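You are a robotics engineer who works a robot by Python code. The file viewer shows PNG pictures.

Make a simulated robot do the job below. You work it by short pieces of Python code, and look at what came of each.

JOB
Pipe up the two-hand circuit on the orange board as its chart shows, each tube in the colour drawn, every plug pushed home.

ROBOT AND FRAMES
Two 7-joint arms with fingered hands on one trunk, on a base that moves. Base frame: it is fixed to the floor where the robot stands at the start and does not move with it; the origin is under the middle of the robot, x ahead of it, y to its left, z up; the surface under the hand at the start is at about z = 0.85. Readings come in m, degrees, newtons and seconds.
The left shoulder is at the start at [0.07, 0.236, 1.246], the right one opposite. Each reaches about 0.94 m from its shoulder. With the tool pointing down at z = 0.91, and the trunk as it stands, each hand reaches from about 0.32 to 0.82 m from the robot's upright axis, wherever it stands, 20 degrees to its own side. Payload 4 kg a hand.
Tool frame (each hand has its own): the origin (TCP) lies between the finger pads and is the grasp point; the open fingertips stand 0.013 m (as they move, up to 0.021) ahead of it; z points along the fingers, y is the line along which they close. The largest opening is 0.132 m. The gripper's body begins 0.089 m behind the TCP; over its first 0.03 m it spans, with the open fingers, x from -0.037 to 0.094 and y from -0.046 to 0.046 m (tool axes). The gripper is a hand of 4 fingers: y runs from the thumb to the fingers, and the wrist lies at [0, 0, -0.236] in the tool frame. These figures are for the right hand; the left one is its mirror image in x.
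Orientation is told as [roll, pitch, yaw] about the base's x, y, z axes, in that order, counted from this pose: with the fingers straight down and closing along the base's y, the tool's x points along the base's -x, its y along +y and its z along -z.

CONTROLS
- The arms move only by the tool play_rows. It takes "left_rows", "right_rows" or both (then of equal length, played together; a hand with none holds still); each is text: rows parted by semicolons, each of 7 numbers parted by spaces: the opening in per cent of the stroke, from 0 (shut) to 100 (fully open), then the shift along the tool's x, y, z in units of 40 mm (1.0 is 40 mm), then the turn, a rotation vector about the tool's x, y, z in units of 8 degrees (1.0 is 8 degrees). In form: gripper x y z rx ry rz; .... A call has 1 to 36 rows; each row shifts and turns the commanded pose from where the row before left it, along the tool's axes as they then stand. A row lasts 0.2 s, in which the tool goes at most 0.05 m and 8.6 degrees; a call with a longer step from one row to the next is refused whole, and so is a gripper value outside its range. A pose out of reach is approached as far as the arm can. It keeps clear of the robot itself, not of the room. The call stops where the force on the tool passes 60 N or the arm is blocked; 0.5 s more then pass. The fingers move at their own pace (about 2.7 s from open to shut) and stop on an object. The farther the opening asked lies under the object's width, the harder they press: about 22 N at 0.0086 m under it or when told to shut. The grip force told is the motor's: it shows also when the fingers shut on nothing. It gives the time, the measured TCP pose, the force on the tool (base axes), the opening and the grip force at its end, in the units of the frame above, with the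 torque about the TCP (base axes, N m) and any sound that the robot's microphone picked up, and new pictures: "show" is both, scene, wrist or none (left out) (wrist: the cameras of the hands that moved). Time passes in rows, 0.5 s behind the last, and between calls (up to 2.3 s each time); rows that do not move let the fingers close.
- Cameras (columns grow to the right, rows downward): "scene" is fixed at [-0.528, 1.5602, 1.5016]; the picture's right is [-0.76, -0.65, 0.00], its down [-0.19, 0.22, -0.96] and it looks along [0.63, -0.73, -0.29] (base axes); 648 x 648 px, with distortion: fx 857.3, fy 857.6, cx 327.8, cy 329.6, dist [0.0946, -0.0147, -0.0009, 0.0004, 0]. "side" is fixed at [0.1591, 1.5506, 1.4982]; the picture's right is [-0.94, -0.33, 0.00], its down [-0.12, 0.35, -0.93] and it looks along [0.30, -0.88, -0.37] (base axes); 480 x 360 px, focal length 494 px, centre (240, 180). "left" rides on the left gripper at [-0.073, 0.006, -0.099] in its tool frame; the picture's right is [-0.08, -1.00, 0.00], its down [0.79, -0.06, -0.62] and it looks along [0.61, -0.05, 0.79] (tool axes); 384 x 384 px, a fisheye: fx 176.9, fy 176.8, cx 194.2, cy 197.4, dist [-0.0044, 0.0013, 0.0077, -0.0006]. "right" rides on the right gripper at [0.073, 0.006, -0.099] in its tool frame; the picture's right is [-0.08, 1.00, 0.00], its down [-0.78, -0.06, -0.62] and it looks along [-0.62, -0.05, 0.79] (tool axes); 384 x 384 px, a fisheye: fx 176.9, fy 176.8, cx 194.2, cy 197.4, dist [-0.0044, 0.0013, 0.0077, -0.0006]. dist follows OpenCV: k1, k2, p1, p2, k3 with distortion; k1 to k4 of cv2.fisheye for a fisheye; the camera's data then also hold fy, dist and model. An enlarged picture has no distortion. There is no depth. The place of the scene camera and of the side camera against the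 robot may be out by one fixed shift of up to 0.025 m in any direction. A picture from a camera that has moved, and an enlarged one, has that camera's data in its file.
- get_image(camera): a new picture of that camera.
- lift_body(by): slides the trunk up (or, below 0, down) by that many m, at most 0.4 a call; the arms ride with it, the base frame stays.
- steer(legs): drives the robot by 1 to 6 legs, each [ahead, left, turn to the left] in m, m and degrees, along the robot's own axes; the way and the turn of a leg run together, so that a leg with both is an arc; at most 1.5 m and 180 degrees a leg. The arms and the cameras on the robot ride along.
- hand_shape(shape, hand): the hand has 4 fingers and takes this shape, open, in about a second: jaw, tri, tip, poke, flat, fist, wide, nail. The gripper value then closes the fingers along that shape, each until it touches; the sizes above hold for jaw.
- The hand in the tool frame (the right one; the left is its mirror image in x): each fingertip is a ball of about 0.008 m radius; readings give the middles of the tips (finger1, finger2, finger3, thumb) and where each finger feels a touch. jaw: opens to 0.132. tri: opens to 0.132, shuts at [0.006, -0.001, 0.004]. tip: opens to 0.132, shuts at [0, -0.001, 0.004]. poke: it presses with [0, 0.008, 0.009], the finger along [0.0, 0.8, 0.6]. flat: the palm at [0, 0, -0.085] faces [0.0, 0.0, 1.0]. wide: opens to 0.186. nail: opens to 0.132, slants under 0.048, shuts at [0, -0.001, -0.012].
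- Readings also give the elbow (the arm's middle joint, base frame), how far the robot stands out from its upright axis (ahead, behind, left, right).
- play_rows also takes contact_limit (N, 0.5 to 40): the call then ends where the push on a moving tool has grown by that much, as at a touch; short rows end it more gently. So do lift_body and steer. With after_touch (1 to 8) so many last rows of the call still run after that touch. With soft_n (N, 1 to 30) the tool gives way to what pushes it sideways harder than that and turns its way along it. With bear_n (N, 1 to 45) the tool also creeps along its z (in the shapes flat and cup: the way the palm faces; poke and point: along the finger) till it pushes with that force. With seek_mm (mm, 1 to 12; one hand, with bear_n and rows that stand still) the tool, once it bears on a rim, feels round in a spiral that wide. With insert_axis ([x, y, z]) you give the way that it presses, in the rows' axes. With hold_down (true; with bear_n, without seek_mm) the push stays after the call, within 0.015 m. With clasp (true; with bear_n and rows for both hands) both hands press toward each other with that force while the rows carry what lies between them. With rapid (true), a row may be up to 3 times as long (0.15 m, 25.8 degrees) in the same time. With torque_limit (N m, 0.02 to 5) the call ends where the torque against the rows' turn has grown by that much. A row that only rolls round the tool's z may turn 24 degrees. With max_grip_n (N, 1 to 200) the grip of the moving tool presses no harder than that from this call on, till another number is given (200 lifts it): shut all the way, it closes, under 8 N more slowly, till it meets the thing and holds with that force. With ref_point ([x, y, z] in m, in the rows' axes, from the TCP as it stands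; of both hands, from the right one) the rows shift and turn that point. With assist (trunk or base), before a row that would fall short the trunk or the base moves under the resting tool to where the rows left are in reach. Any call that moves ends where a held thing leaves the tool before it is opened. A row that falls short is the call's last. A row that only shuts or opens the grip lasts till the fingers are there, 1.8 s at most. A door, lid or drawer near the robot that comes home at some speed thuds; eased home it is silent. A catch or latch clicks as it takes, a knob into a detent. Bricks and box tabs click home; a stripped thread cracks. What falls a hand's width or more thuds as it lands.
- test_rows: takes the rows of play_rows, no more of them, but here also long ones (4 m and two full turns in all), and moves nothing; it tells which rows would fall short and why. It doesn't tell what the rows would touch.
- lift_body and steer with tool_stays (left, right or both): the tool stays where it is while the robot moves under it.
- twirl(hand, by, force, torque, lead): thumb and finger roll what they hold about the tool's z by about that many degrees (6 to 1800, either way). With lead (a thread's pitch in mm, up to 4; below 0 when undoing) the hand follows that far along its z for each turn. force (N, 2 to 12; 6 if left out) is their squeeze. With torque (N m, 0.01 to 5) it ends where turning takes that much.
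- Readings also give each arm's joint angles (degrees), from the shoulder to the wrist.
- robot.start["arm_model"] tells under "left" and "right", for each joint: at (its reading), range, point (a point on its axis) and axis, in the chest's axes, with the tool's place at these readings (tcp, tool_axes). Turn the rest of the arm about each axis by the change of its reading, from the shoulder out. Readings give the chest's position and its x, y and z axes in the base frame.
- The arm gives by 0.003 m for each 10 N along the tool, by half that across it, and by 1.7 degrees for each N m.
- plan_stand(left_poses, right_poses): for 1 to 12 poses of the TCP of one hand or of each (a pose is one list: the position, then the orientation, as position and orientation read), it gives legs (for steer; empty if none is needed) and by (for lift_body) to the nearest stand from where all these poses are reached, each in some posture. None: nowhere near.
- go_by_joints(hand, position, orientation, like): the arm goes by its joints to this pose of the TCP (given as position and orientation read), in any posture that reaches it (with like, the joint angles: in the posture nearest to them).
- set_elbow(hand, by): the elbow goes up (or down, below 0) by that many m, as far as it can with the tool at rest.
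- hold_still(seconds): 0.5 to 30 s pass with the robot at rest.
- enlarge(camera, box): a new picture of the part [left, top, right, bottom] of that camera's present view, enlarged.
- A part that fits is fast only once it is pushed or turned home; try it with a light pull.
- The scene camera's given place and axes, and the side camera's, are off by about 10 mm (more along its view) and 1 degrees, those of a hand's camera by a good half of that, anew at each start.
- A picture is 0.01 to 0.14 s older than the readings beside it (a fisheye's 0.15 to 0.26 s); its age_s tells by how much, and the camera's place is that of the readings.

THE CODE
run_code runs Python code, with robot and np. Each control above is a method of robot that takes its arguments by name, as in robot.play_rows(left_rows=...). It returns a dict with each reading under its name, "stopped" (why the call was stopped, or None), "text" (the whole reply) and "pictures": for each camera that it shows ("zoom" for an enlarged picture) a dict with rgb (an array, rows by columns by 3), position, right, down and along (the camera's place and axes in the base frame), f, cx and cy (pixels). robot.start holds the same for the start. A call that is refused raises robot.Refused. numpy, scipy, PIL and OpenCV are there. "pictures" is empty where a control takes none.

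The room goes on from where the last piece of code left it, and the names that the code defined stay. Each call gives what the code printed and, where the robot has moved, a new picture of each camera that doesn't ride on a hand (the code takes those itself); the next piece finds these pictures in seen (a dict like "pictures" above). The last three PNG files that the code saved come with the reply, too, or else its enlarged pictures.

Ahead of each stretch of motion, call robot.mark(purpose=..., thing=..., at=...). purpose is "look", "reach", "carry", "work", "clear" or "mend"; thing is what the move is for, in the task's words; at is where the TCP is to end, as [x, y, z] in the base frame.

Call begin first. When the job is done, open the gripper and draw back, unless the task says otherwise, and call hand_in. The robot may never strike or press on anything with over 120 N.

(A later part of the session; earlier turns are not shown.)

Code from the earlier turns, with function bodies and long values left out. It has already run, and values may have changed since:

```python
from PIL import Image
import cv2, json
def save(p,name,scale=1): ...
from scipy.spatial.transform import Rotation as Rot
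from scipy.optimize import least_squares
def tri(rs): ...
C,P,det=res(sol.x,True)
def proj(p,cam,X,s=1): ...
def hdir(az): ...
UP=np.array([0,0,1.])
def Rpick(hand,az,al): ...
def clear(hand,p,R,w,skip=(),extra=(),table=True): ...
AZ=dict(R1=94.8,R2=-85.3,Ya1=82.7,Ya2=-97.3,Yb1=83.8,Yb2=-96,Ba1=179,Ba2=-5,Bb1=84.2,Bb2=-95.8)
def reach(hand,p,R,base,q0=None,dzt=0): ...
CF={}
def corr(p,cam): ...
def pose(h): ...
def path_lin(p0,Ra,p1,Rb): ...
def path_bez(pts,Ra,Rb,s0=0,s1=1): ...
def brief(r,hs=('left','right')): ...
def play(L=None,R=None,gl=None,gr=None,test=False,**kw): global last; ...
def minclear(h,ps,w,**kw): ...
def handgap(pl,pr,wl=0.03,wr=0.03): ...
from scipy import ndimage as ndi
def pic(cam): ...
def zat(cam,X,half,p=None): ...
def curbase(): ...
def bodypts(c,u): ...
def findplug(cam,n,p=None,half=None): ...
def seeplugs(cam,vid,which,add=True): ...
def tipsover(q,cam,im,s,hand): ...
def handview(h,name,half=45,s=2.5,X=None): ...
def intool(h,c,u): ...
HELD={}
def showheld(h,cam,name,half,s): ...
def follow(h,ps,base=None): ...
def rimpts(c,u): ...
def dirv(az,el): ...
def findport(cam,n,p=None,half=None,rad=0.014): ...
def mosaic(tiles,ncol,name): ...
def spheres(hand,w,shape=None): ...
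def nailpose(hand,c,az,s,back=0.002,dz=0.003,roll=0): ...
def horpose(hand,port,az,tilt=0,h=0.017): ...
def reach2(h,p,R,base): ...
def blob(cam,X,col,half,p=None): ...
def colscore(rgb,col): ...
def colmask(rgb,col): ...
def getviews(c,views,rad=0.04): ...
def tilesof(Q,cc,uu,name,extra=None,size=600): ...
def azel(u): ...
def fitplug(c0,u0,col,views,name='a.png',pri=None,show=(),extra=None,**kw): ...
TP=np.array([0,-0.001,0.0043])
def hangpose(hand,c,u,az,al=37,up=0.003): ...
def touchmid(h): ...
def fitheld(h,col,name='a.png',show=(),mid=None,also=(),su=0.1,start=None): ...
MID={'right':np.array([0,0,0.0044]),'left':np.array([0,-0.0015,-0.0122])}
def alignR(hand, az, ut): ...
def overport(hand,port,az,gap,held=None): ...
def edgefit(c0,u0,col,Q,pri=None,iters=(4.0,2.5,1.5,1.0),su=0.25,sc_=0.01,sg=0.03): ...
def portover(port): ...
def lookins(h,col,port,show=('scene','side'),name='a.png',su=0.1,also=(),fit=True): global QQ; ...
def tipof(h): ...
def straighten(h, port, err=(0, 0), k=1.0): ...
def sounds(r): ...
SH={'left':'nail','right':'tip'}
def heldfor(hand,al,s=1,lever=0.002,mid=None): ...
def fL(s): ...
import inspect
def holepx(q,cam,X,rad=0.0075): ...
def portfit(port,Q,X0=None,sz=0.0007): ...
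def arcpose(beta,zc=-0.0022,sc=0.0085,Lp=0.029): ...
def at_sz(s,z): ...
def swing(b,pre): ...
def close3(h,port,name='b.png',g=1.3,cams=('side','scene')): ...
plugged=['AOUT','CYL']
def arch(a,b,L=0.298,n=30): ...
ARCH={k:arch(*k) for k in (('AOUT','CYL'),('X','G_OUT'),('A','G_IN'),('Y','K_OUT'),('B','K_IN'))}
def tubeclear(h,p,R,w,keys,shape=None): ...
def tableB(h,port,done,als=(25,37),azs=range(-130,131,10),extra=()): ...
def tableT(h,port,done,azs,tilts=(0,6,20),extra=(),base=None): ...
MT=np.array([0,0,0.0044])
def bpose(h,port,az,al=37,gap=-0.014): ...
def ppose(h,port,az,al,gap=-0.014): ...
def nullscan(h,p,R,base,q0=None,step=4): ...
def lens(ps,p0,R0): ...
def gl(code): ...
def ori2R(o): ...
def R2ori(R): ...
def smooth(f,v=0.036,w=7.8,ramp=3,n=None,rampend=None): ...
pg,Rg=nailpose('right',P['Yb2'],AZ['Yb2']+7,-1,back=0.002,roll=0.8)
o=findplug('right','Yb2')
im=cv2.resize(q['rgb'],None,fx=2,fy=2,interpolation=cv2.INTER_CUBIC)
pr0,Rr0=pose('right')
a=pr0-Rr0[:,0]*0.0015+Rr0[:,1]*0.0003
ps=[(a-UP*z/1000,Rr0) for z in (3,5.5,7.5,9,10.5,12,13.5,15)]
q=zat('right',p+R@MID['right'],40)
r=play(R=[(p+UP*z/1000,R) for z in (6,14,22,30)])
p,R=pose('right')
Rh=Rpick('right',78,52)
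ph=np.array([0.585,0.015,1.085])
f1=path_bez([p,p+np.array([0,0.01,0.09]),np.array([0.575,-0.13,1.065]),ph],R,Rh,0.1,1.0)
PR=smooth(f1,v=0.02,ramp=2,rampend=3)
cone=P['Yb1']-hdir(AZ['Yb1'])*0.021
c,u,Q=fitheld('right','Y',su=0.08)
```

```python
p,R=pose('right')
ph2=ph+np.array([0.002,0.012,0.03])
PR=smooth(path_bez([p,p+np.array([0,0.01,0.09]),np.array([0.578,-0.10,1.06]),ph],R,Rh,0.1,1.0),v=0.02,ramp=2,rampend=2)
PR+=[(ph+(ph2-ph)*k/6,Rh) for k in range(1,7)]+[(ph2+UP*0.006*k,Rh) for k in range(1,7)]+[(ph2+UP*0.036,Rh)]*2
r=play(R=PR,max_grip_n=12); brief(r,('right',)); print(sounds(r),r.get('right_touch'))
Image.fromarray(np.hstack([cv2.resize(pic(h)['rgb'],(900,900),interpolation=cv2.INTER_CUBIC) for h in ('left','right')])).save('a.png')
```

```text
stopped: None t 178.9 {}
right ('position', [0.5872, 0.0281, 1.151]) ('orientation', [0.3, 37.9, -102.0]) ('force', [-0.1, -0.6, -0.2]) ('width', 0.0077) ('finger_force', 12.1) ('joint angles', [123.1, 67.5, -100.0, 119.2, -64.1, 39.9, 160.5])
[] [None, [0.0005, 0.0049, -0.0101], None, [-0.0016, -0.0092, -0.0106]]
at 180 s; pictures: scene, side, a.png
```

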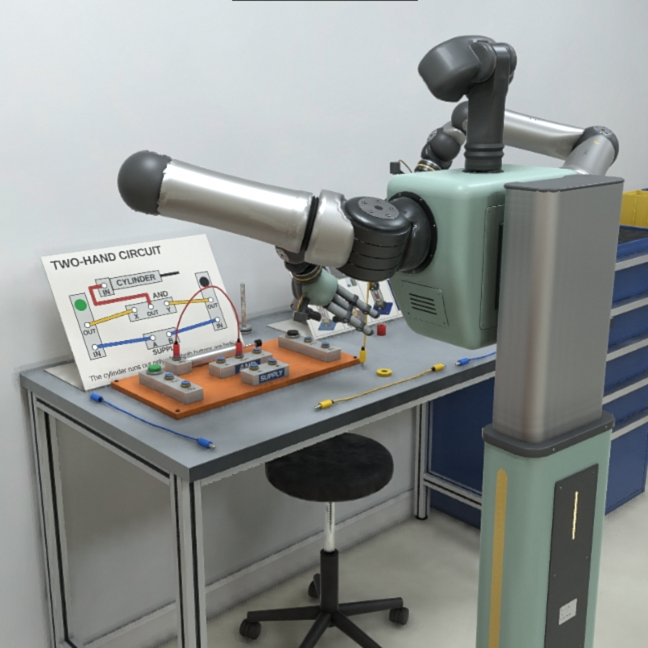

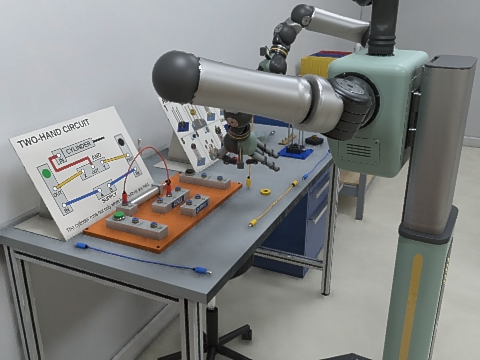

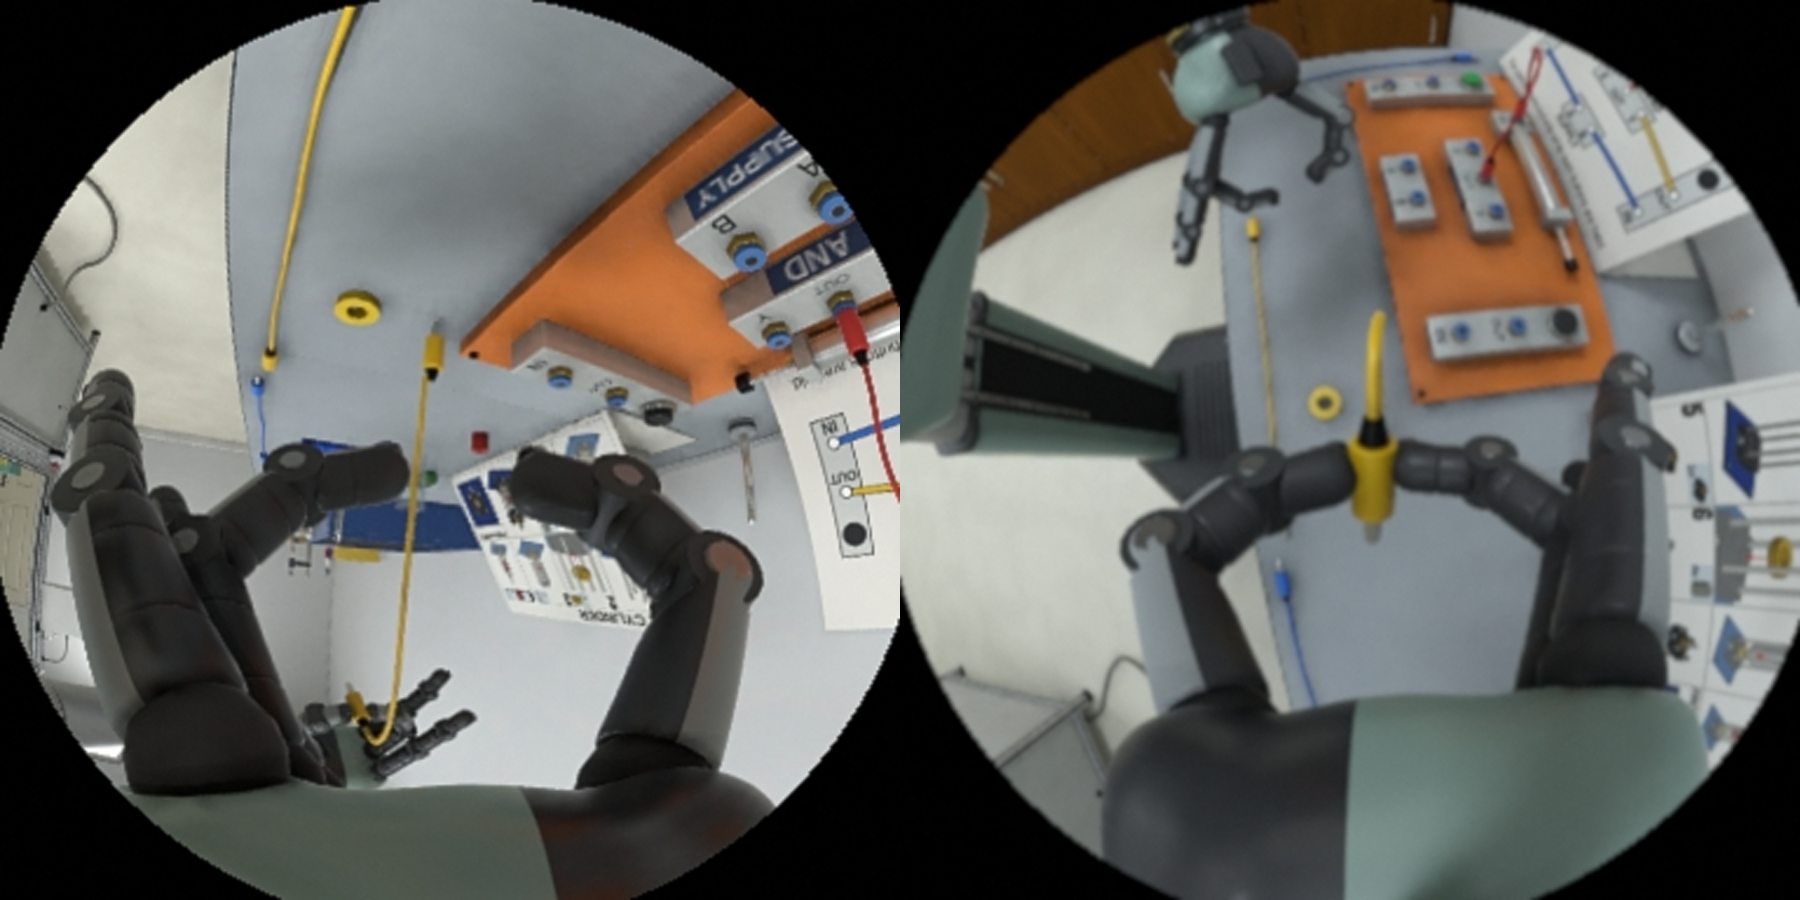

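```python
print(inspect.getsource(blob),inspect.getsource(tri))
def roughplug(col,X0,views,rad=0.05):
    obs=[]
    for cam in views:
        p=pic(cam); t,_=corr(p,cam); half=int(np.clip(p['f']*rad/np.linalg.norm(X0-t),20,90)); q=zat(cam,X0,half,p)
        if q is None: continue
        sc=colscore(q['rgb'],col)>{'R':0.22,'Y':0.33,'B':0.34}[col]; u=proj(q,cam,X0); pxmm=np.linalg.norm(proj(q,cam,X0+corr(q,cam)[1][:,0]*0.001)-u)
        k=max(3,int(8*pxmm)); op=cv2.morphologyEx(sc.astype(np.uint8),cv2.MORPH_OPEN,cv2.getStructuringElement(cv2.MORPH_ELLIPSE,(k,k)))
        lab,n=ndi.label(op)
        if n==0: continue
        cs=[np.array(ndi.center_of_mass(lab==i))[::-1] for i in range(1,n+1)]; obs.append((cam,q,min(cs,key=lambda c:np.linalg.norm(c-u)),pxmm))
    s=least_squares(lambda x:np.concatenate([(proj(q,cam,x)-c)/k for cam,q,c,k in obs]+[(x-X0)*10]),X0,x_scale=.001); print([o[0] for o in obs],s.fun.round(1)); return s.x
c0=roughplug('Y',np.array([0.605,0.10,0.88]),('left','scene','side')); print(c0)
c,u,Q=fitplug(c0,-UP,'Y',['left','scene','side'])
```

```text
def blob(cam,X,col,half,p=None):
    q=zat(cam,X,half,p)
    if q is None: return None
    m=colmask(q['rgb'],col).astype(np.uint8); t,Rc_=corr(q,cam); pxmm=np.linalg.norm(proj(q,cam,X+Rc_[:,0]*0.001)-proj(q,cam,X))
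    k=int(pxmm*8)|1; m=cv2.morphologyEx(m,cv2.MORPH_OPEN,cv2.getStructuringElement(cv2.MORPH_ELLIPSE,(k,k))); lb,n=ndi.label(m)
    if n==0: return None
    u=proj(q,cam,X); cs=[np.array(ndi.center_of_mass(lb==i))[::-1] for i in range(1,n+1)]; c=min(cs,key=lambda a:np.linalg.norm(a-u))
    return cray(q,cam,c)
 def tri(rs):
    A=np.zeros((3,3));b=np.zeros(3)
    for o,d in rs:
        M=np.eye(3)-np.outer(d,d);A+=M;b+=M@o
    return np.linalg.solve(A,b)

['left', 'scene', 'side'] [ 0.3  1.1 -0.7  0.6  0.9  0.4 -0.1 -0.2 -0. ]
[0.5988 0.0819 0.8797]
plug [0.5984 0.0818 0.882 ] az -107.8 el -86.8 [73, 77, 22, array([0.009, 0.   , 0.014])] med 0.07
at 184 s; pictures: a.png
```

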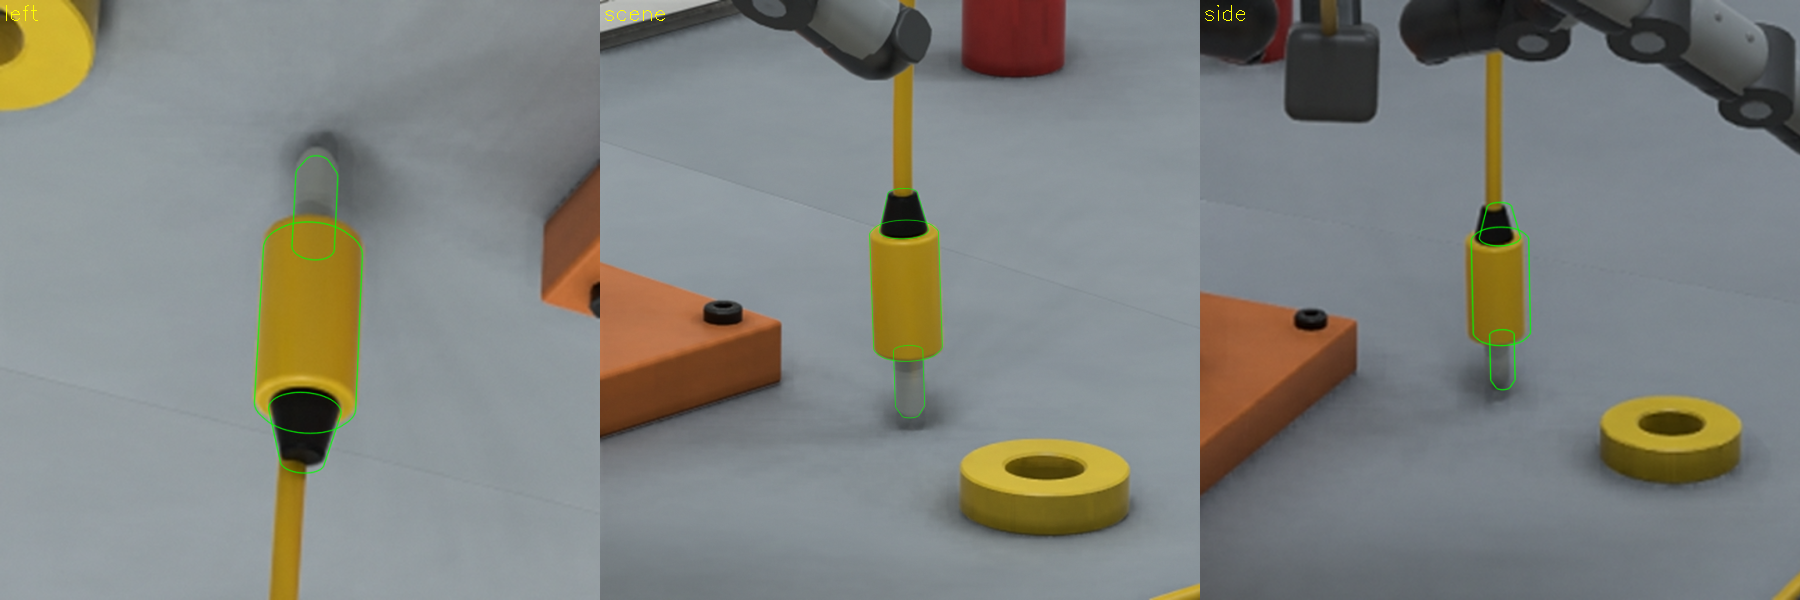

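```python
SH['left']='tip'; MID['left']=MT.copy()
ch=c+UP*0.02
ph_,Rh_=hangpose('left',ch,-UP,-78,al=37); print(clear('left',ph_,Rh_,0.03),clear('left',ph_,Rh_,0.012))
preB=ph_-Rh_[:,2]*0.012-hdir(-78)*0.02
pl0,Rl0=pose('left'); pr0,Rr0=pose('right')
PLs=smooth(path_lin(pl0,Rl0,preB,Rh_),v=0.02,ramp=2,rampend=3,n=13)
PRs=smooth(path_lin(pr0,Rr0,pr0+UP*0.02,Rr0),n=13,ramp=4)
print(play(L=PLs,R=PRs,test=True)[:100],handgap(PLs[-1],PRs[-1]))
robot.mark(purpose='reach',thing='hanging plug of the yellow tube',at=[float(v) for v in ph_])
last=robot.hand_shape(shape='tip',hand='left')
r=play(L=PLs+[PLs[-1]]*2,R=PRs+[PRs[-1]]*2,gl=22); brief(r)
for i in range(3):
    cs=roughplug('Y',ch,('left','scene','side')); print(cs)
```

```text
[(np.float64(37.7), 'ring', 'tip'), (np.float64(38.4), 'board', 'tip'), (np.float64(40.1), 'K', 'act')] [(np.float64(39.4), 'ring', 'tip'), (np.float64(42.4), 'board', 'tip'), (np.float64(43.7), 'table', 'idle')]
every row is in reach
left fingertips at the last pose, as now bent (base frame): [[0.487, 0.114, 0. (157, 'back', 'tip')
stopped: None t 188.8 {}
left ('position', [0.5932, 0.11, 0.9172]) ('orientation', [0.2, 37.1, 102.1]) ('force', [0.2, 0.3, -0.1]) ('width', 0.0299) ('finger_force', 0.0) ('joint angles', [97.7, 22.8, -113.4, 120.7, -34.3, -19.7, 20.3])
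right ('position', [0.5866, 0.0271, 1.1698]) ('orientation', [0.3, 37.9, -102.0]) ('force', [-0.6, -0.2, -0.3]) ('width', 0.0077) ('finger_force', 12.1) ('joint angles', [126.3, 66.6, -100.6, 118.1, -65.0, 42.2, 161.4])
['left', 'scene', 'side'] [-15.8 -19.3   8.1  16.4 -27.2 -36.7  -0.2   0.2  -0.1]
[0.5794 0.0969 0.89  ]
['left', 'scene', 'side'] [-15.8 -19.3   8.1  16.4 -27.2 -36.7  -0.2   0.2  -0.1]
[0.5794 0.0969 0.89  ]
['left', 'scene', 'side'] [-15.8 -19.3   8.1  16.4 -27.2 -36.7  -0.2   0.2  -0.1]
[0.5794 0.0969 0.89  ]
at 189 s; pictures: scene, side, 768_zoom.png, 770_zoom.png, 772_zoom.png
```

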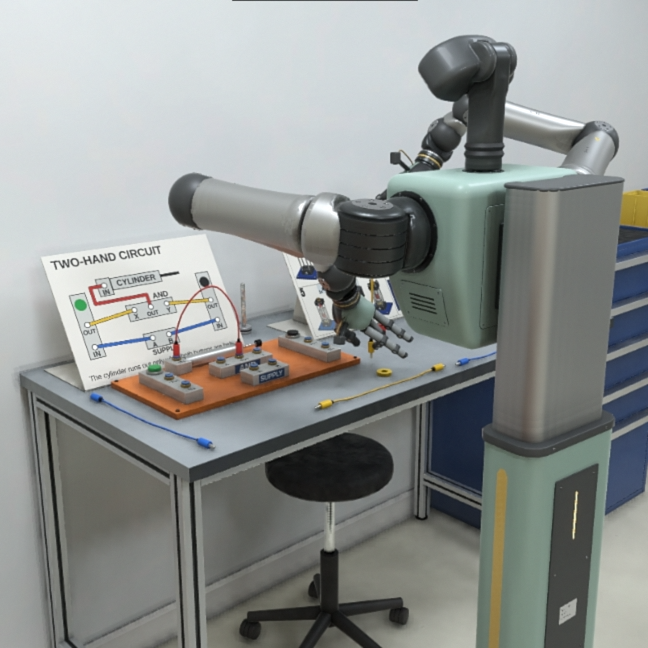

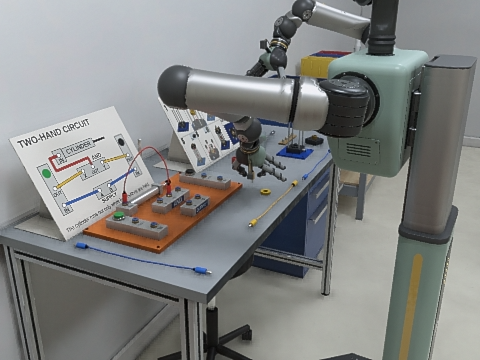

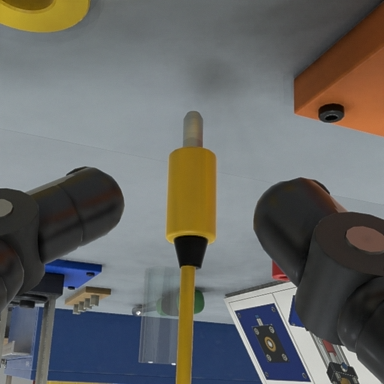

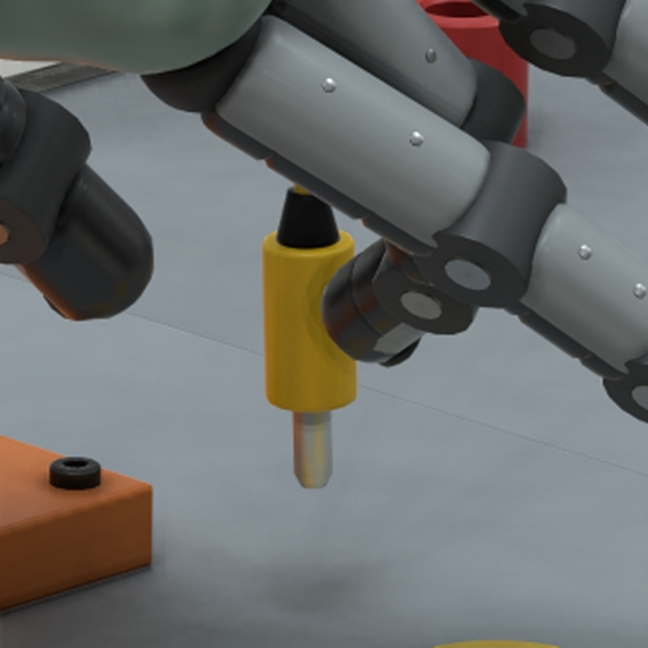

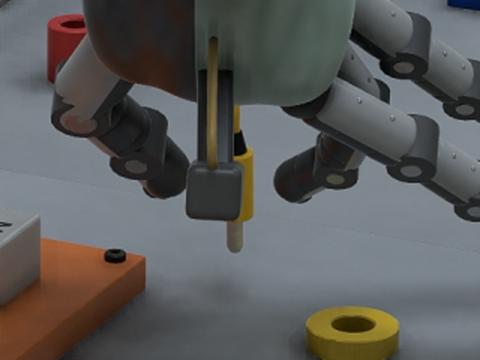

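```python
cs=roughplug('Y',ch,('left','scene'),rad=0.03); c,u,Q=fitplug(cs,-UP,'Y',['left','scene'],show=('side',),su=0.1)
p,R=pose('left'); print('in tool',(R.T@(c-p)*1000).round(1),last['left_fingertips'])
q=Q[0][1]; im=cv2.resize(q['rgb'],None,fx=2,fy=2,interpolation=cv2.INTER_CUBIC); tipsover(q,'left',im,2,'left'); Image.fromarray(im).save('b.png')
c1,u1,Q1=fitplug(c,u,'Y',['left'],name='c.png',su=0.05); print('left only, in tool',(R.T@(c1-p)*1000).round(1))
```

```text
['left', 'scene'] [ 0.1 -0.7  0.1 -0.7 -0.   0.  -0. ]
plug [0.5982 0.0843 0.9028] az -111.6 el -87.8 [74, 65, array([-0.033, -0.002])] med 0.02
in tool [12.2  0.4 27.3] [[-0.0225, 0.1024, -0.0122], [-0.0005, 0.0227, 0.0046], [0.0228, 0.098, -0.008], [-0.0008, -0.0249, 0.0023]]
plug [0.5993 0.0805 0.9014] az -104.7 el -87.1 [74, array([-0.005])] med 0.03
left only, in tool [14.5  0.1 30.7]
at 189 s; pictures: a.png, b.png, c.png
```

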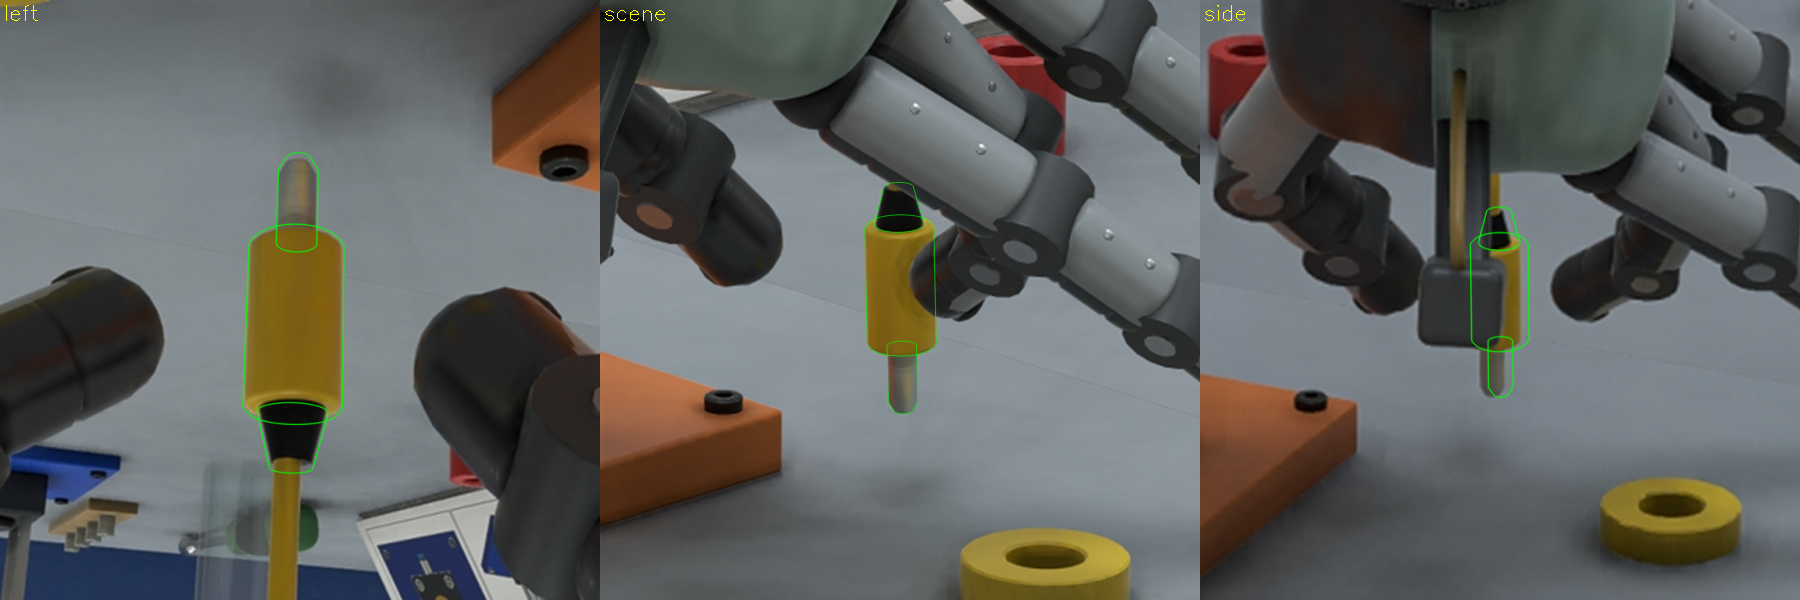

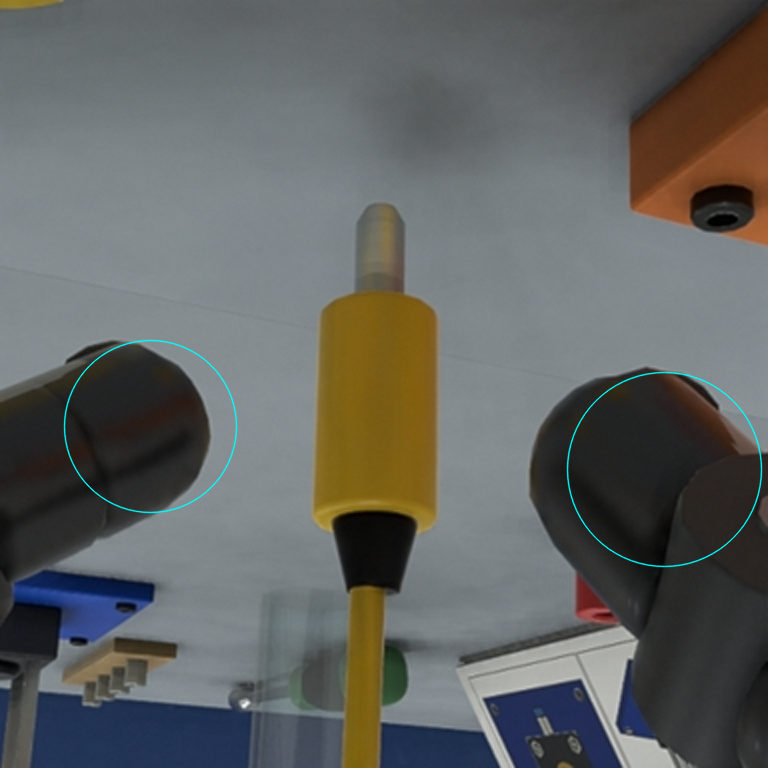

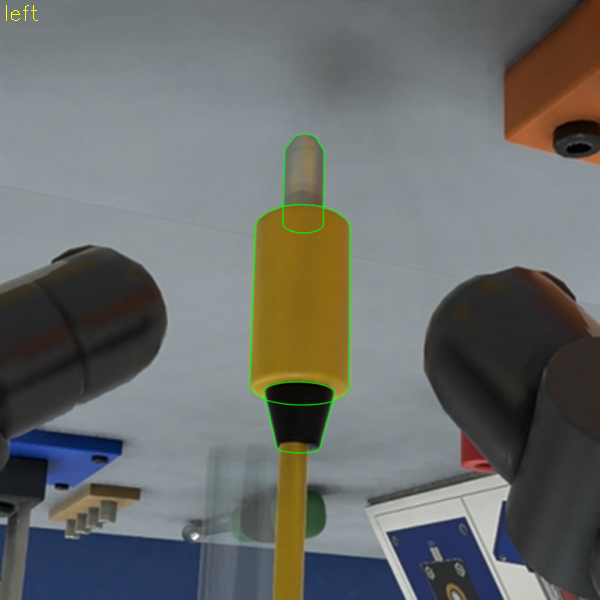

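```python
CF['left']=np.array(CF['left'],float); CF['left'][0]+=0.0022
CF['right']=np.array(CF['right'],float); CF['right'][0]+=0.0010
c,u,Q=fitplug(np.array([0.601,0.0815,0.902]),u,'Y',['left','scene','side'],su=0.1)
pl0,Rl0=pose('left'); print('in tool',(Rl0.T@(c-pl0)*1000).round(1))
pb,Rb_=hangpose('left',c,u,-78,al=37)
ps=smooth(path_bez([pl0,pb-hdir(-78)*0.012,pb],Rl0,Rb_),v=0.008,ramp=2,rampend=2); ps+=[ps[-1]]*2
r=play(L=ps,gl=22); brief(r,('left',))
c,u,Q=fitplug(c,u,'Y',['left','scene'],show=('side',),su=0.1); p,R=pose('left'); print('in tool',(R.T@(c-p)*1000).round(1),'want',(R.T@(pb+Rb_@TP+u*0.003-pb)*1000).round(1))
```

```text
plug [0.6017 0.0798 0.9009] az -124.1 el -88.0 [75, 65, 38, array([ 0.006, -0.   , -0.01 ])] med 0.04
in tool [15.1 -2.1 31.9]
stopped: None t 191.2 {}
left ('position', [0.6008, 0.0826, 0.9065]) ('orientation', [1.2, 38.0, 102.8]) ('force', [0.3, 0.2, -0.9]) ('width', 0.0299) ('finger_force', 0.0) ('joint angles', [95.9, 19.2, -113.6, 115.5, -31.8, -18.6, 19.2])
plug [0.6014 0.0802 0.9013] az -104.1 el -87.1 [74, 75, array([0.005, 0.003])] med 0.02
in tool [-1.2 -0.2  5.6] want [-1.7 -1.   6.8]
at 191 s; pictures: scene, side, a.png
```

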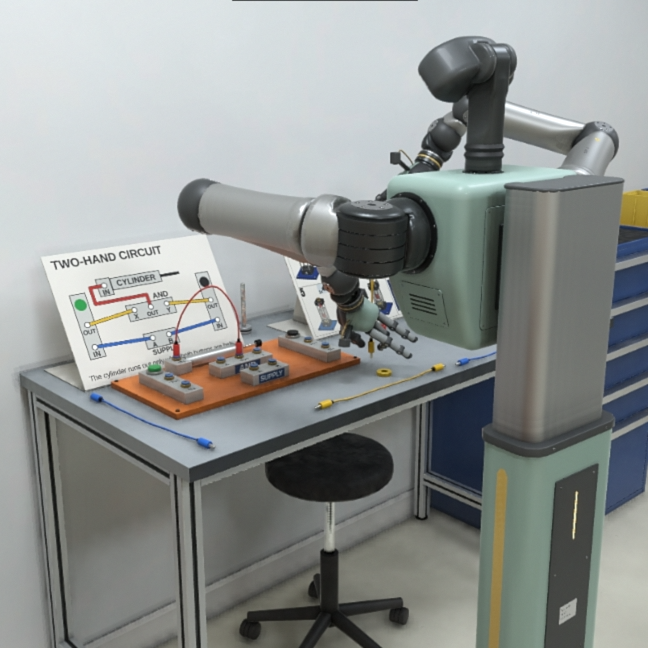

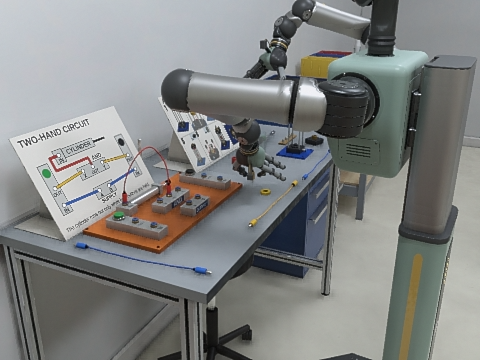

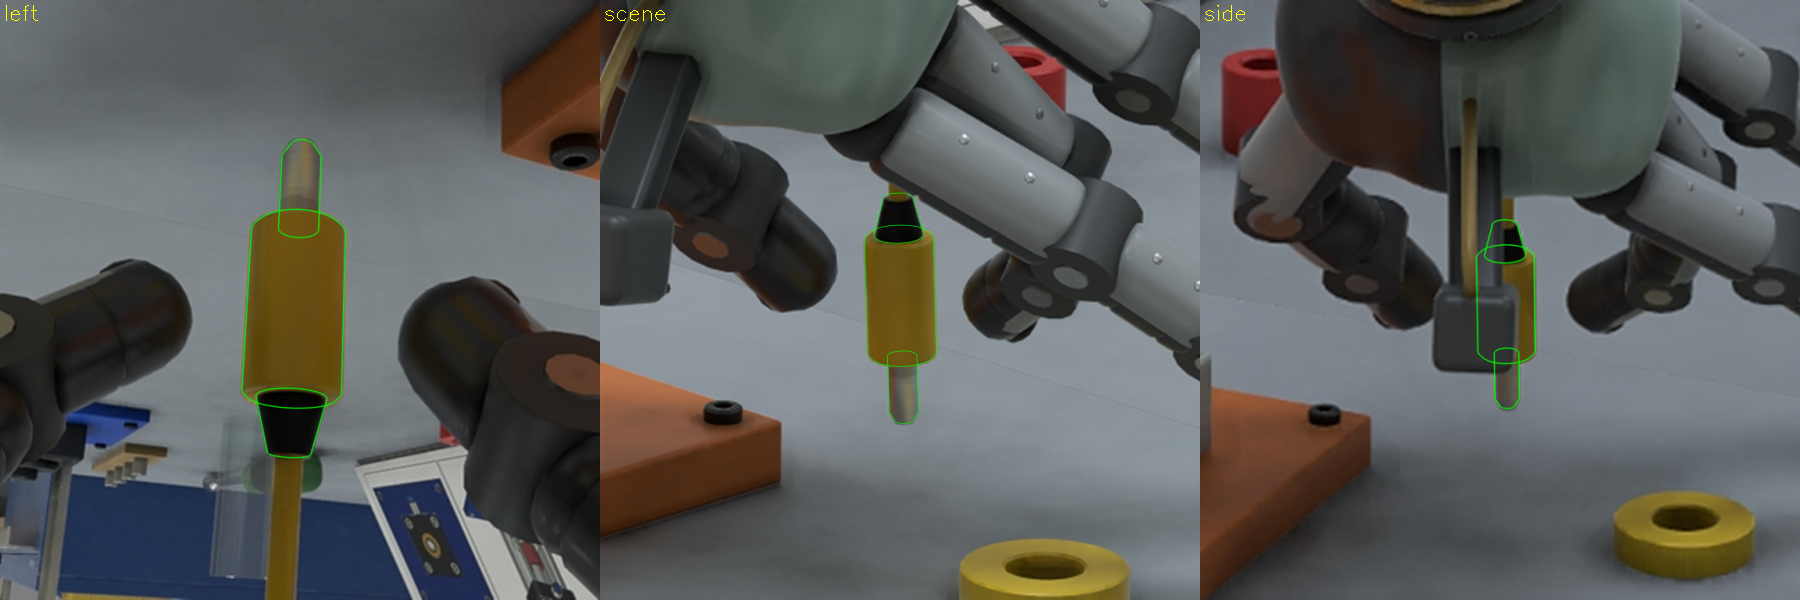

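```python
p,R=pose('left')
r=play(L=[(p,R)]*2,gl=0,max_grip_n=7); brief(r,('left',)); print(r.get('left_touch'),r['left_fingertips'])
tc=[np.array(t) for t in r['left_touch'] if t is not None]; 
HELD['left']=intool('left',c,u); c,u,Q=fitplug(c,u,'Y',['left','scene'],show=('side',),su=0.1); HELD['left']=intool('left',c,u); print(HELD['left'])
def carryplan(hB,port,azB,midB,hT,pT,RT,midT=None,gap=0.008,n=None):
    pb0,Rb0=pose(hB); pt0,Rt0=pose(hT); pb1,Rb1=overport(hB,port,azB,gap)
    fB=path_bez([pb0]+[np.array(x) for x in midB]+[pb1+UP*0.02,pb1],Rb0,Rb1,0,0.85); fT=path_bez([pt0]+[np.array(x) for x in (midT or [])]+[np.array(pT)],Rt0,RT)
    n=n or max(len(smooth(fB,v=0.028,ramp=3,rampend=4)),len(smooth(fT,v=0.028,ramp=3,rampend=4)))
    B_=smooth(fB,v=0.028,ramp=3,rampend=4,n=n); T_=smooth(fT,v=0.028,ramp=3,rampend=4,n=n)
    def cone(h,x): ct,ut=HELD[h]; return x[0]+x[1]@(ct-ut*0.021)
    print(n,'cone gap',[int(1000*np.linalg.norm(cone(hB,a)-cone(hT,b))) for a,b in zip(B_,T_)])
    done=[k for k in ARCH if k[0] in plugged and k[1] in plugged]
    print('clear B',minclear(hB,B_,0.012),'T',minclear(hT,T_,0.012),'tubes',min(tubeclear(hB,*x,0.012,done) for x in B_),min(tubeclear(hT,*x,0.012,done) for x in T_))
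    L_,R_=(B_,T_) if hB=='left' else (T_,B_)
    print('hands',min(handgap(a,b,0.012,0.012) for a,b in zip(L_,R_)),follow('left',L_),follow('right',R_))
    print(play(L=L_,R=R_,test=True)[:400])
    return L_+[L_[-1]]*2,R_+[R_[-1]]*2
CL,CR=carryplan('left','X',-88,[(0.61,0.14,0.98),(0.68,0.39,0.98)],'right',(0.69,0.275,1.115),Rpick('right',45,22),[(0.61,0.12,1.21)])
```

```text
stopped: None t 193.1 {}
left ('position', [0.6008, 0.0827, 0.9065]) ('orientation', [1.2, 38.0, 102.8]) ('force', [0.2, -0.1, 0.4]) ('width', 0.0117) ('finger_force', 6.8) ('joint angles', [95.9, 19.2, -113.6, 115.5, -31.8, -18.6, 19.2])
[None, [-0.0008, 0.0059, 0.0047], None, [0.0006, -0.0079, 0.0027]] [[-0.023, 0.0882, -0.0015], [-0.0001, 0.0122, 0.0052], [0.0228, 0.0894, -0.002], [0.0002, -0.0144, 0.0033]]
plug [0.6024 0.0805 0.9017] az -77.7 el -87.1 [76, 68, array([0.003, 0.003])] med 0.04
(array([-0.001 , -0.0012,  0.0053]), array([-0.5744, -0.0167,  0.8184]))
18 cone gap [269, 264, 257, 251, 246, 241, 236, 232, 228, 225, 222, 221, 220, 221, 222, 224, 226, 227]
clear B (np.float64(28.8), 'X', 'tip', 17) T (np.float64(186.7), 'plugAOUT', 'idle', 17) tubes (19, 'AOUT18', 'palm') (150, 'AOUT9', 'idle')
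hands (132, 'back', 'tip') ([30, 29, 27, 25, 23, 22, 22, 22, 24, 26, 28, 27, 26, 26, 25, 26, 26, 26], array([ 86.,  50., -92.,  88., -58.,  20., -35.])) ([11, 8, 3, -11, -32, -48, -62, -74, -84, -90, -92, -89, -82, -66, -50, -34, -23, -20], array([ 37.,  14., -25., 128., -77., -42., 171.]))
right hand would fall short: row 5, 6, 7, 8, 9, 10, 11, 12, 13, 14, 15, 17 (row 5: joint 5, 7 at its end (1 is at the shoulder); short by 0.011 m and 2.0 degrees; the last pose is in reach with the trunk moved by -0.1 m; with assist the robot looks for a place from which the rows are in reach)
left fingertips at the last pose, as now bent (base frame): [[0.711, 0.371, 0.928], [0.788, 0.353, 0.935]
at 193 s; pictures: scene, side, a.png
```

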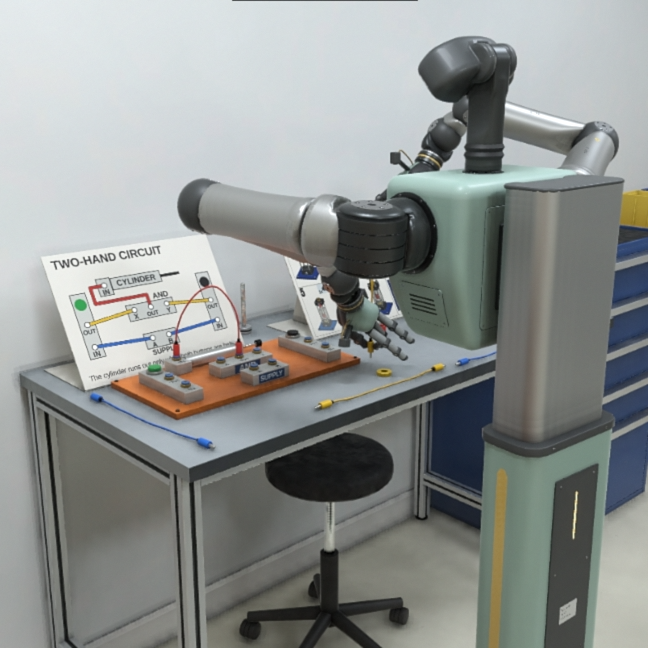

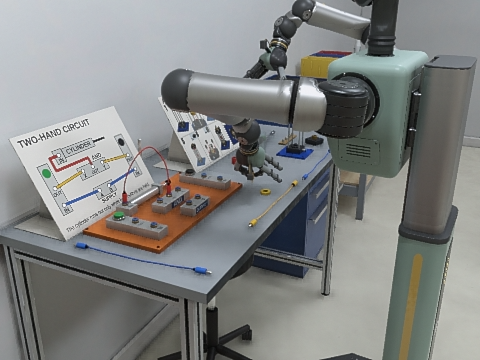

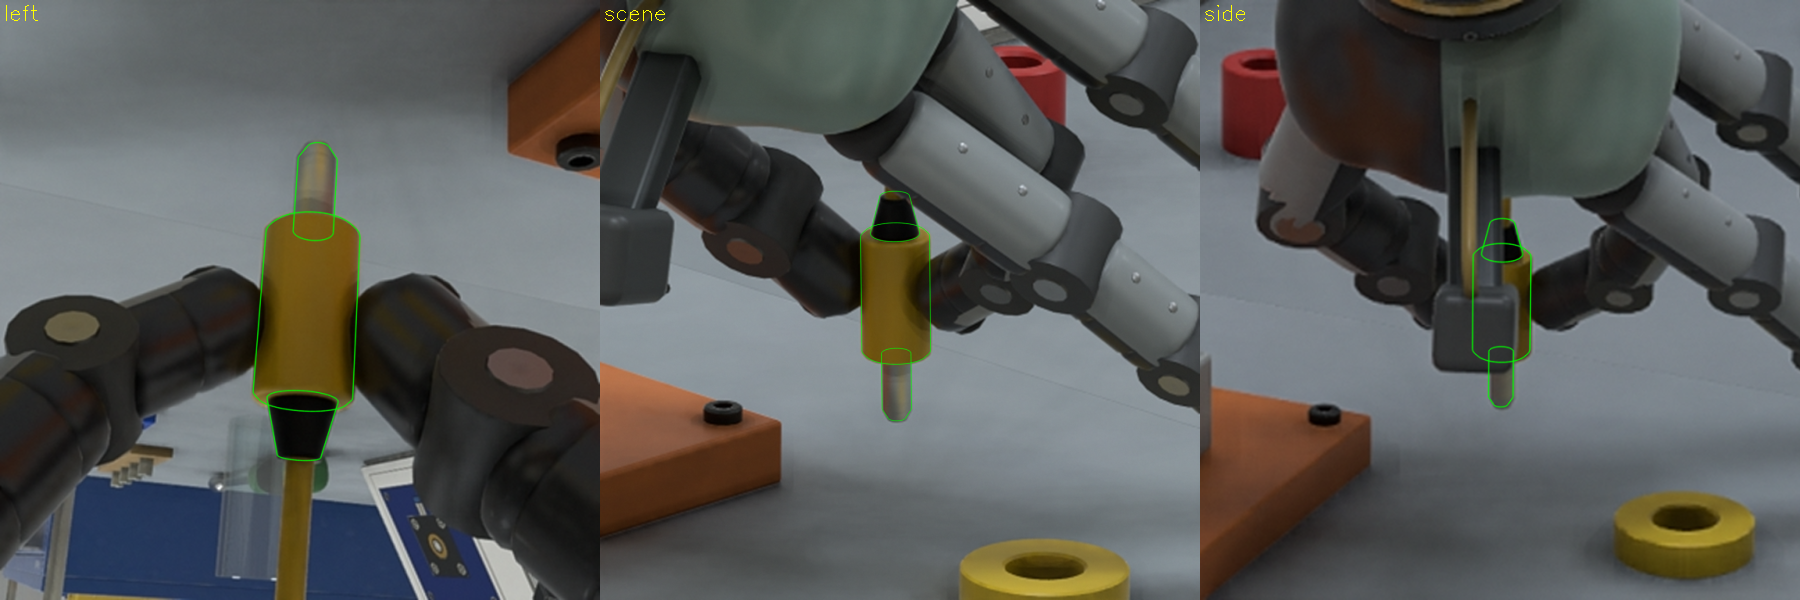

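```python
def Rroll(h,az,el,roll): return Rpick(h,az,el)@Rot.from_euler('z',roll,degrees=True).as_matrix()
qs=[30,0,-50,110,-20,-20,140]
for pT in ((0.69,0.275,1.10),(0.70,0.27,1.04),(0.72,0.26,1.13)):
    for az,el in ((45,10),(60,10),(75,10),(60,25),(80,25),(90,40)):
        m_,q_=reach('right',np.array(pT),Rpick('right',az,el),curbase(),q0=qs); print(pT,az,el,int(m_),q_.round(0))
```

```text
(0.69, 0.275, 1.1) 45 10 14 [ 21.  20. -27. 130. -45. -35. 146.]
(0.69, 0.275, 1.1) 60 10 22 [ 30.  25. -27. 121. -53. -13. 149.]
(0.69, 0.275, 1.1) 75 10 25 [ 40.  29. -33. 109. -56.   7. 146.]
(0.69, 0.275, 1.1) 60 25 3 [ 48.  29. -37. 120. -64. -17. 168.]
(0.69, 0.275, 1.1) 80 25 17 [ 59.  31. -46. 105. -63.  10. 154.]
(0.69, 0.275, 1.1) 90 40 18 [ 83.  29. -68.  96. -66.  22. 154.]
(0.7, 0.27, 1.04) 45 10 19 [ 15.  23. -30. 124. -34. -29. 134.]
(0.7, 0.27, 1.04) 60 10 28 [ 24.  26. -29. 115. -47.  -9. 139.]
(0.7, 0.27, 1.04) 75 10 30 [ 36.  29. -36. 103. -53.  10. 137.]
(0.7, 0.27, 1.04) 60 25 16 [ 39.  28. -35. 116. -60. -18. 156.]
(0.7, 0.27, 1.04) 80 25 23 [ 54.  31. -48. 101. -61.   9. 146.]
(0.7, 0.27, 1.04) 90 40 19 [ 77.  28. -69.  92. -65.  19. 147.]
(0.72, 0.26, 1.13) 45 10 18 [ 28.  18. -23. 126. -53. -34. 152.]
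(0.72, 0.26, 1.13) 60 10 19 [ 36.  24. -25. 116. -56. -11. 152.]
(0.72, 0.26, 1.13) 75 10 24 [ 46.  28. -33. 103. -58.  11. 148.]
(0.72, 0.26, 1.13) 60 25 3 [ 54.  29. -37. 114. -66. -13. 169.]
(0.72, 0.26, 1.13) 80 25 18 [ 66.  31. -48.  98. -64.  15. 154.]
(0.72, 0.26, 1.13) 90 40 17 [ 89.  27. -71.  87. -67.  28. 151.]
at 193 s; pictures: none, as the robot has not moved
```

```python
CL,CR=carryplan('left','X',-88,[(0.61,0.14,0.98),(0.68,0.39,0.98)],'right',(0.73,0.25,1.135),Rpick('right',84,26),[(0.62,0.10,1.21)])
pe,Re=horpose('right','G_OUT',21,10,h=0.036)
nx=smooth(path_bez([CR[-1][0],np.array([0.70,0.36,1.11]),np.array([0.74,0.48,1.02]),pe],CR[-1][1],Re,0,0.9),v=0.03)
q=follow('right',CR)[1]; ms=[]
for p,R in nx:
    m_,q=reach('right',p,R,curbase(),q0=q); ms.append(int(m_))
print(ms,q.round(0)); print(play(R=CR[1:-2:2]+nx,test=True)[:400])
```

```text
18 cone gap [269, 265, 259, 253, 249, 245, 242, 240, 238, 236, 235, 235, 234, 234, 234, 234, 236, 237]
clear B (np.float64(28.8), 'X', 'tip', 17) T (np.float64(176.5), 'chart_c', 'idle', 17) tubes (19, 'AOUT18', 'palm') (127, 'AOUT11', 'idle')
hands (143, 'back', 'tip') ([30, 29, 27, 25, 23, 22, 22, 22, 24, 26, 28, 27, 26, 26, 25, 26, 26, 26], array([ 86.,  50., -92.,  88., -58.,  20., -35.])) ([12, 12, 11, 9, 9, 8, 9, 9, 10, 11, 12, 13, 15, 17, 19, 20, 21, 21], array([ 73.,  32., -55.,  92., -63.,  23., 150.]))
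every row is in reach
left fingertips at the last pose, as now bent (base frame): [[0.711, 0.371, 0.928], [0.788, 0.353, 0.935], [0.712, 0.334, 0.955], [0.815, 0.356, 0.936]]
right fingertips at the last pose, as now bent (base frame): [[0.815, 0.253, 1.154], [0.74, 0.239, 1.139], [0.807, 0.236, 1.112], [0.714, 0.24, 1.14]]
[21, 20, 18, 16, 16, 20, 27, 22, 22, 22, 18, 14, 11, 9, 8, 7] [ 32. -15. -75.  68.  36. -29. 111.]
right hand would fall short: row 15, 16, 17, 18, 19, 20, 21, 22 (row 15: the arm would meet the other arm; short by 0.017 m and 5.0 degrees; the last pose is in reach with the trunk moved by -0.4 m; with assist the robot looks for a place from which the rows are in reach)
right fingertips at the last pose, as now bent (base frame): [[0.847, 0.422, 0.957], [0.805, 0.485, 0.937], [0.839, 0.426, 0.91
at 193 s; pictures: scene, side
```

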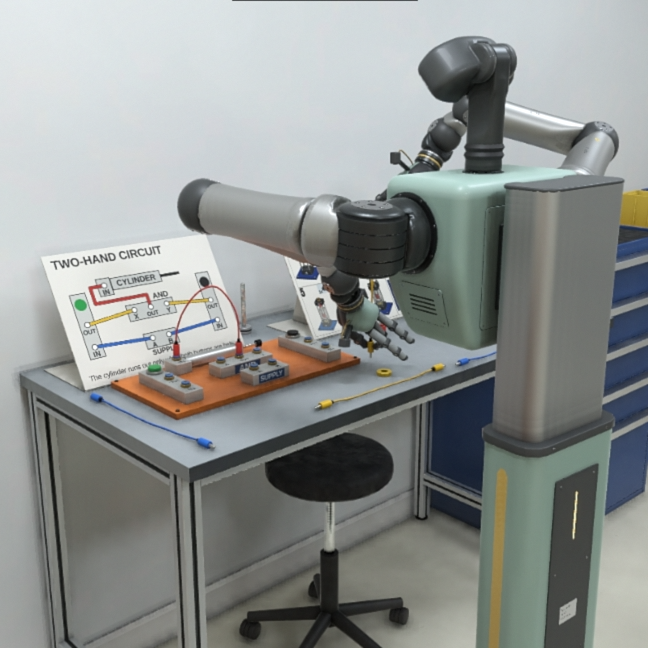

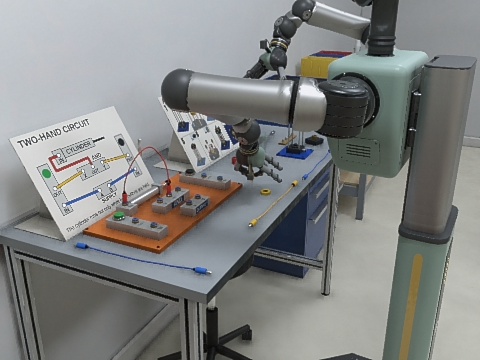

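```python
CL,CR=carryplan('left','X',-88,[(0.61,0.14,0.98),(0.68,0.39,0.98)],'right',(0.73,0.255,1.122),Rpick('right',84,26),[(0.62,0.10,1.21)])
robot.mark(purpose='carry',thing='yellow tube plug to AND X',at=[float(v) for v in CL[-1][0]])
r=play(L=CL,R=CR,max_grip_n=12); brief(r); print(sounds(r),r.get('left_touch'),r.get('right_touch'))
c,u=lookins('left','Y','X',fit=True,su=0.06,also=('scene',),show=('scene','side','right'))
```

```text
18 cone gap [269, 265, 258, 252, 247, 242, 238, 235, 231, 229, 227, 225, 224, 223, 222, 222, 223, 223]
clear B (np.float64(28.8), 'X', 'tip', 17) T (np.float64(174.6), 'plugAOUT', 'idle', 17) tubes (19, 'AOUT18', 'palm') (115, 'AOUT11', 'idle')
hands (139, 'back', 'tip') ([30, 29, 27, 25, 23, 22, 22, 22, 24, 26, 28, 27, 26, 26, 25, 26, 26, 26], array([ 86.,  50., -92.,  88., -58.,  20., -35.])) ([12, 12, 11, 9, 9, 8, 9, 9, 10, 11, 12, 14, 16, 18, 19, 21, 21, 21], array([ 71.,  31., -55.,  92., -62.,  22., 149.]))
every row is in reach
left fingertips at the last pose, as now bent (base frame): [[0.711, 0.371, 0.928], [0.788, 0.353, 0.935], [0.712, 0.334, 0.955], [0.815, 0.356, 0.936]]
right fingertips at the last pose, as now bent (base frame): [[0.815, 0.258, 1.141], [0.74, 0.244, 1.127], [0.807, 0.241, 1.099], [0.714, 0.245, 1.127]]
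stopped: None t 198.1 {}
left ('position', [0.8, 0.3572, 0.9395]) ('orientation', [1.4, 35.6, 94.2]) ('force', [-0.1, 0.5, 0.0]) ('width', 0.0116) ('finger_force', 12.3) ('joint angles', [105.2, 49.3, -121.5, 92.9, -37.5, 27.4, -23.6])
right ('position', [0.7296, 0.2548, 1.1231]) ('orientation', [-0.1, 63.9, -96.3]) ('force', [0.5, -0.3, -0.2]) ('width', 0.0076) ('finger_force', 12.0) ('joint angles', [95.3, 38.4, -93.5, 98.4, -27.4, 32.0, 167.6])
[] [None, [0.0002, 0.0061, 0.0053], None, [-0.0003, -0.0088, 0.0031]] [None, [-0.0002, 0.0051, -0.0103], None, [0.0003, -0.0085, -0.0109]]
held [-2.8 -0.9  5.2] alpha 34.9 skew -2.2 [64, 46, array([-0.004, -0.031])] 0.04
tip-port mm [-0.2  1.3  5.8] lean deg [ 1.1 -0.7]
at 198 s; pictures: scene, side, a.png
```

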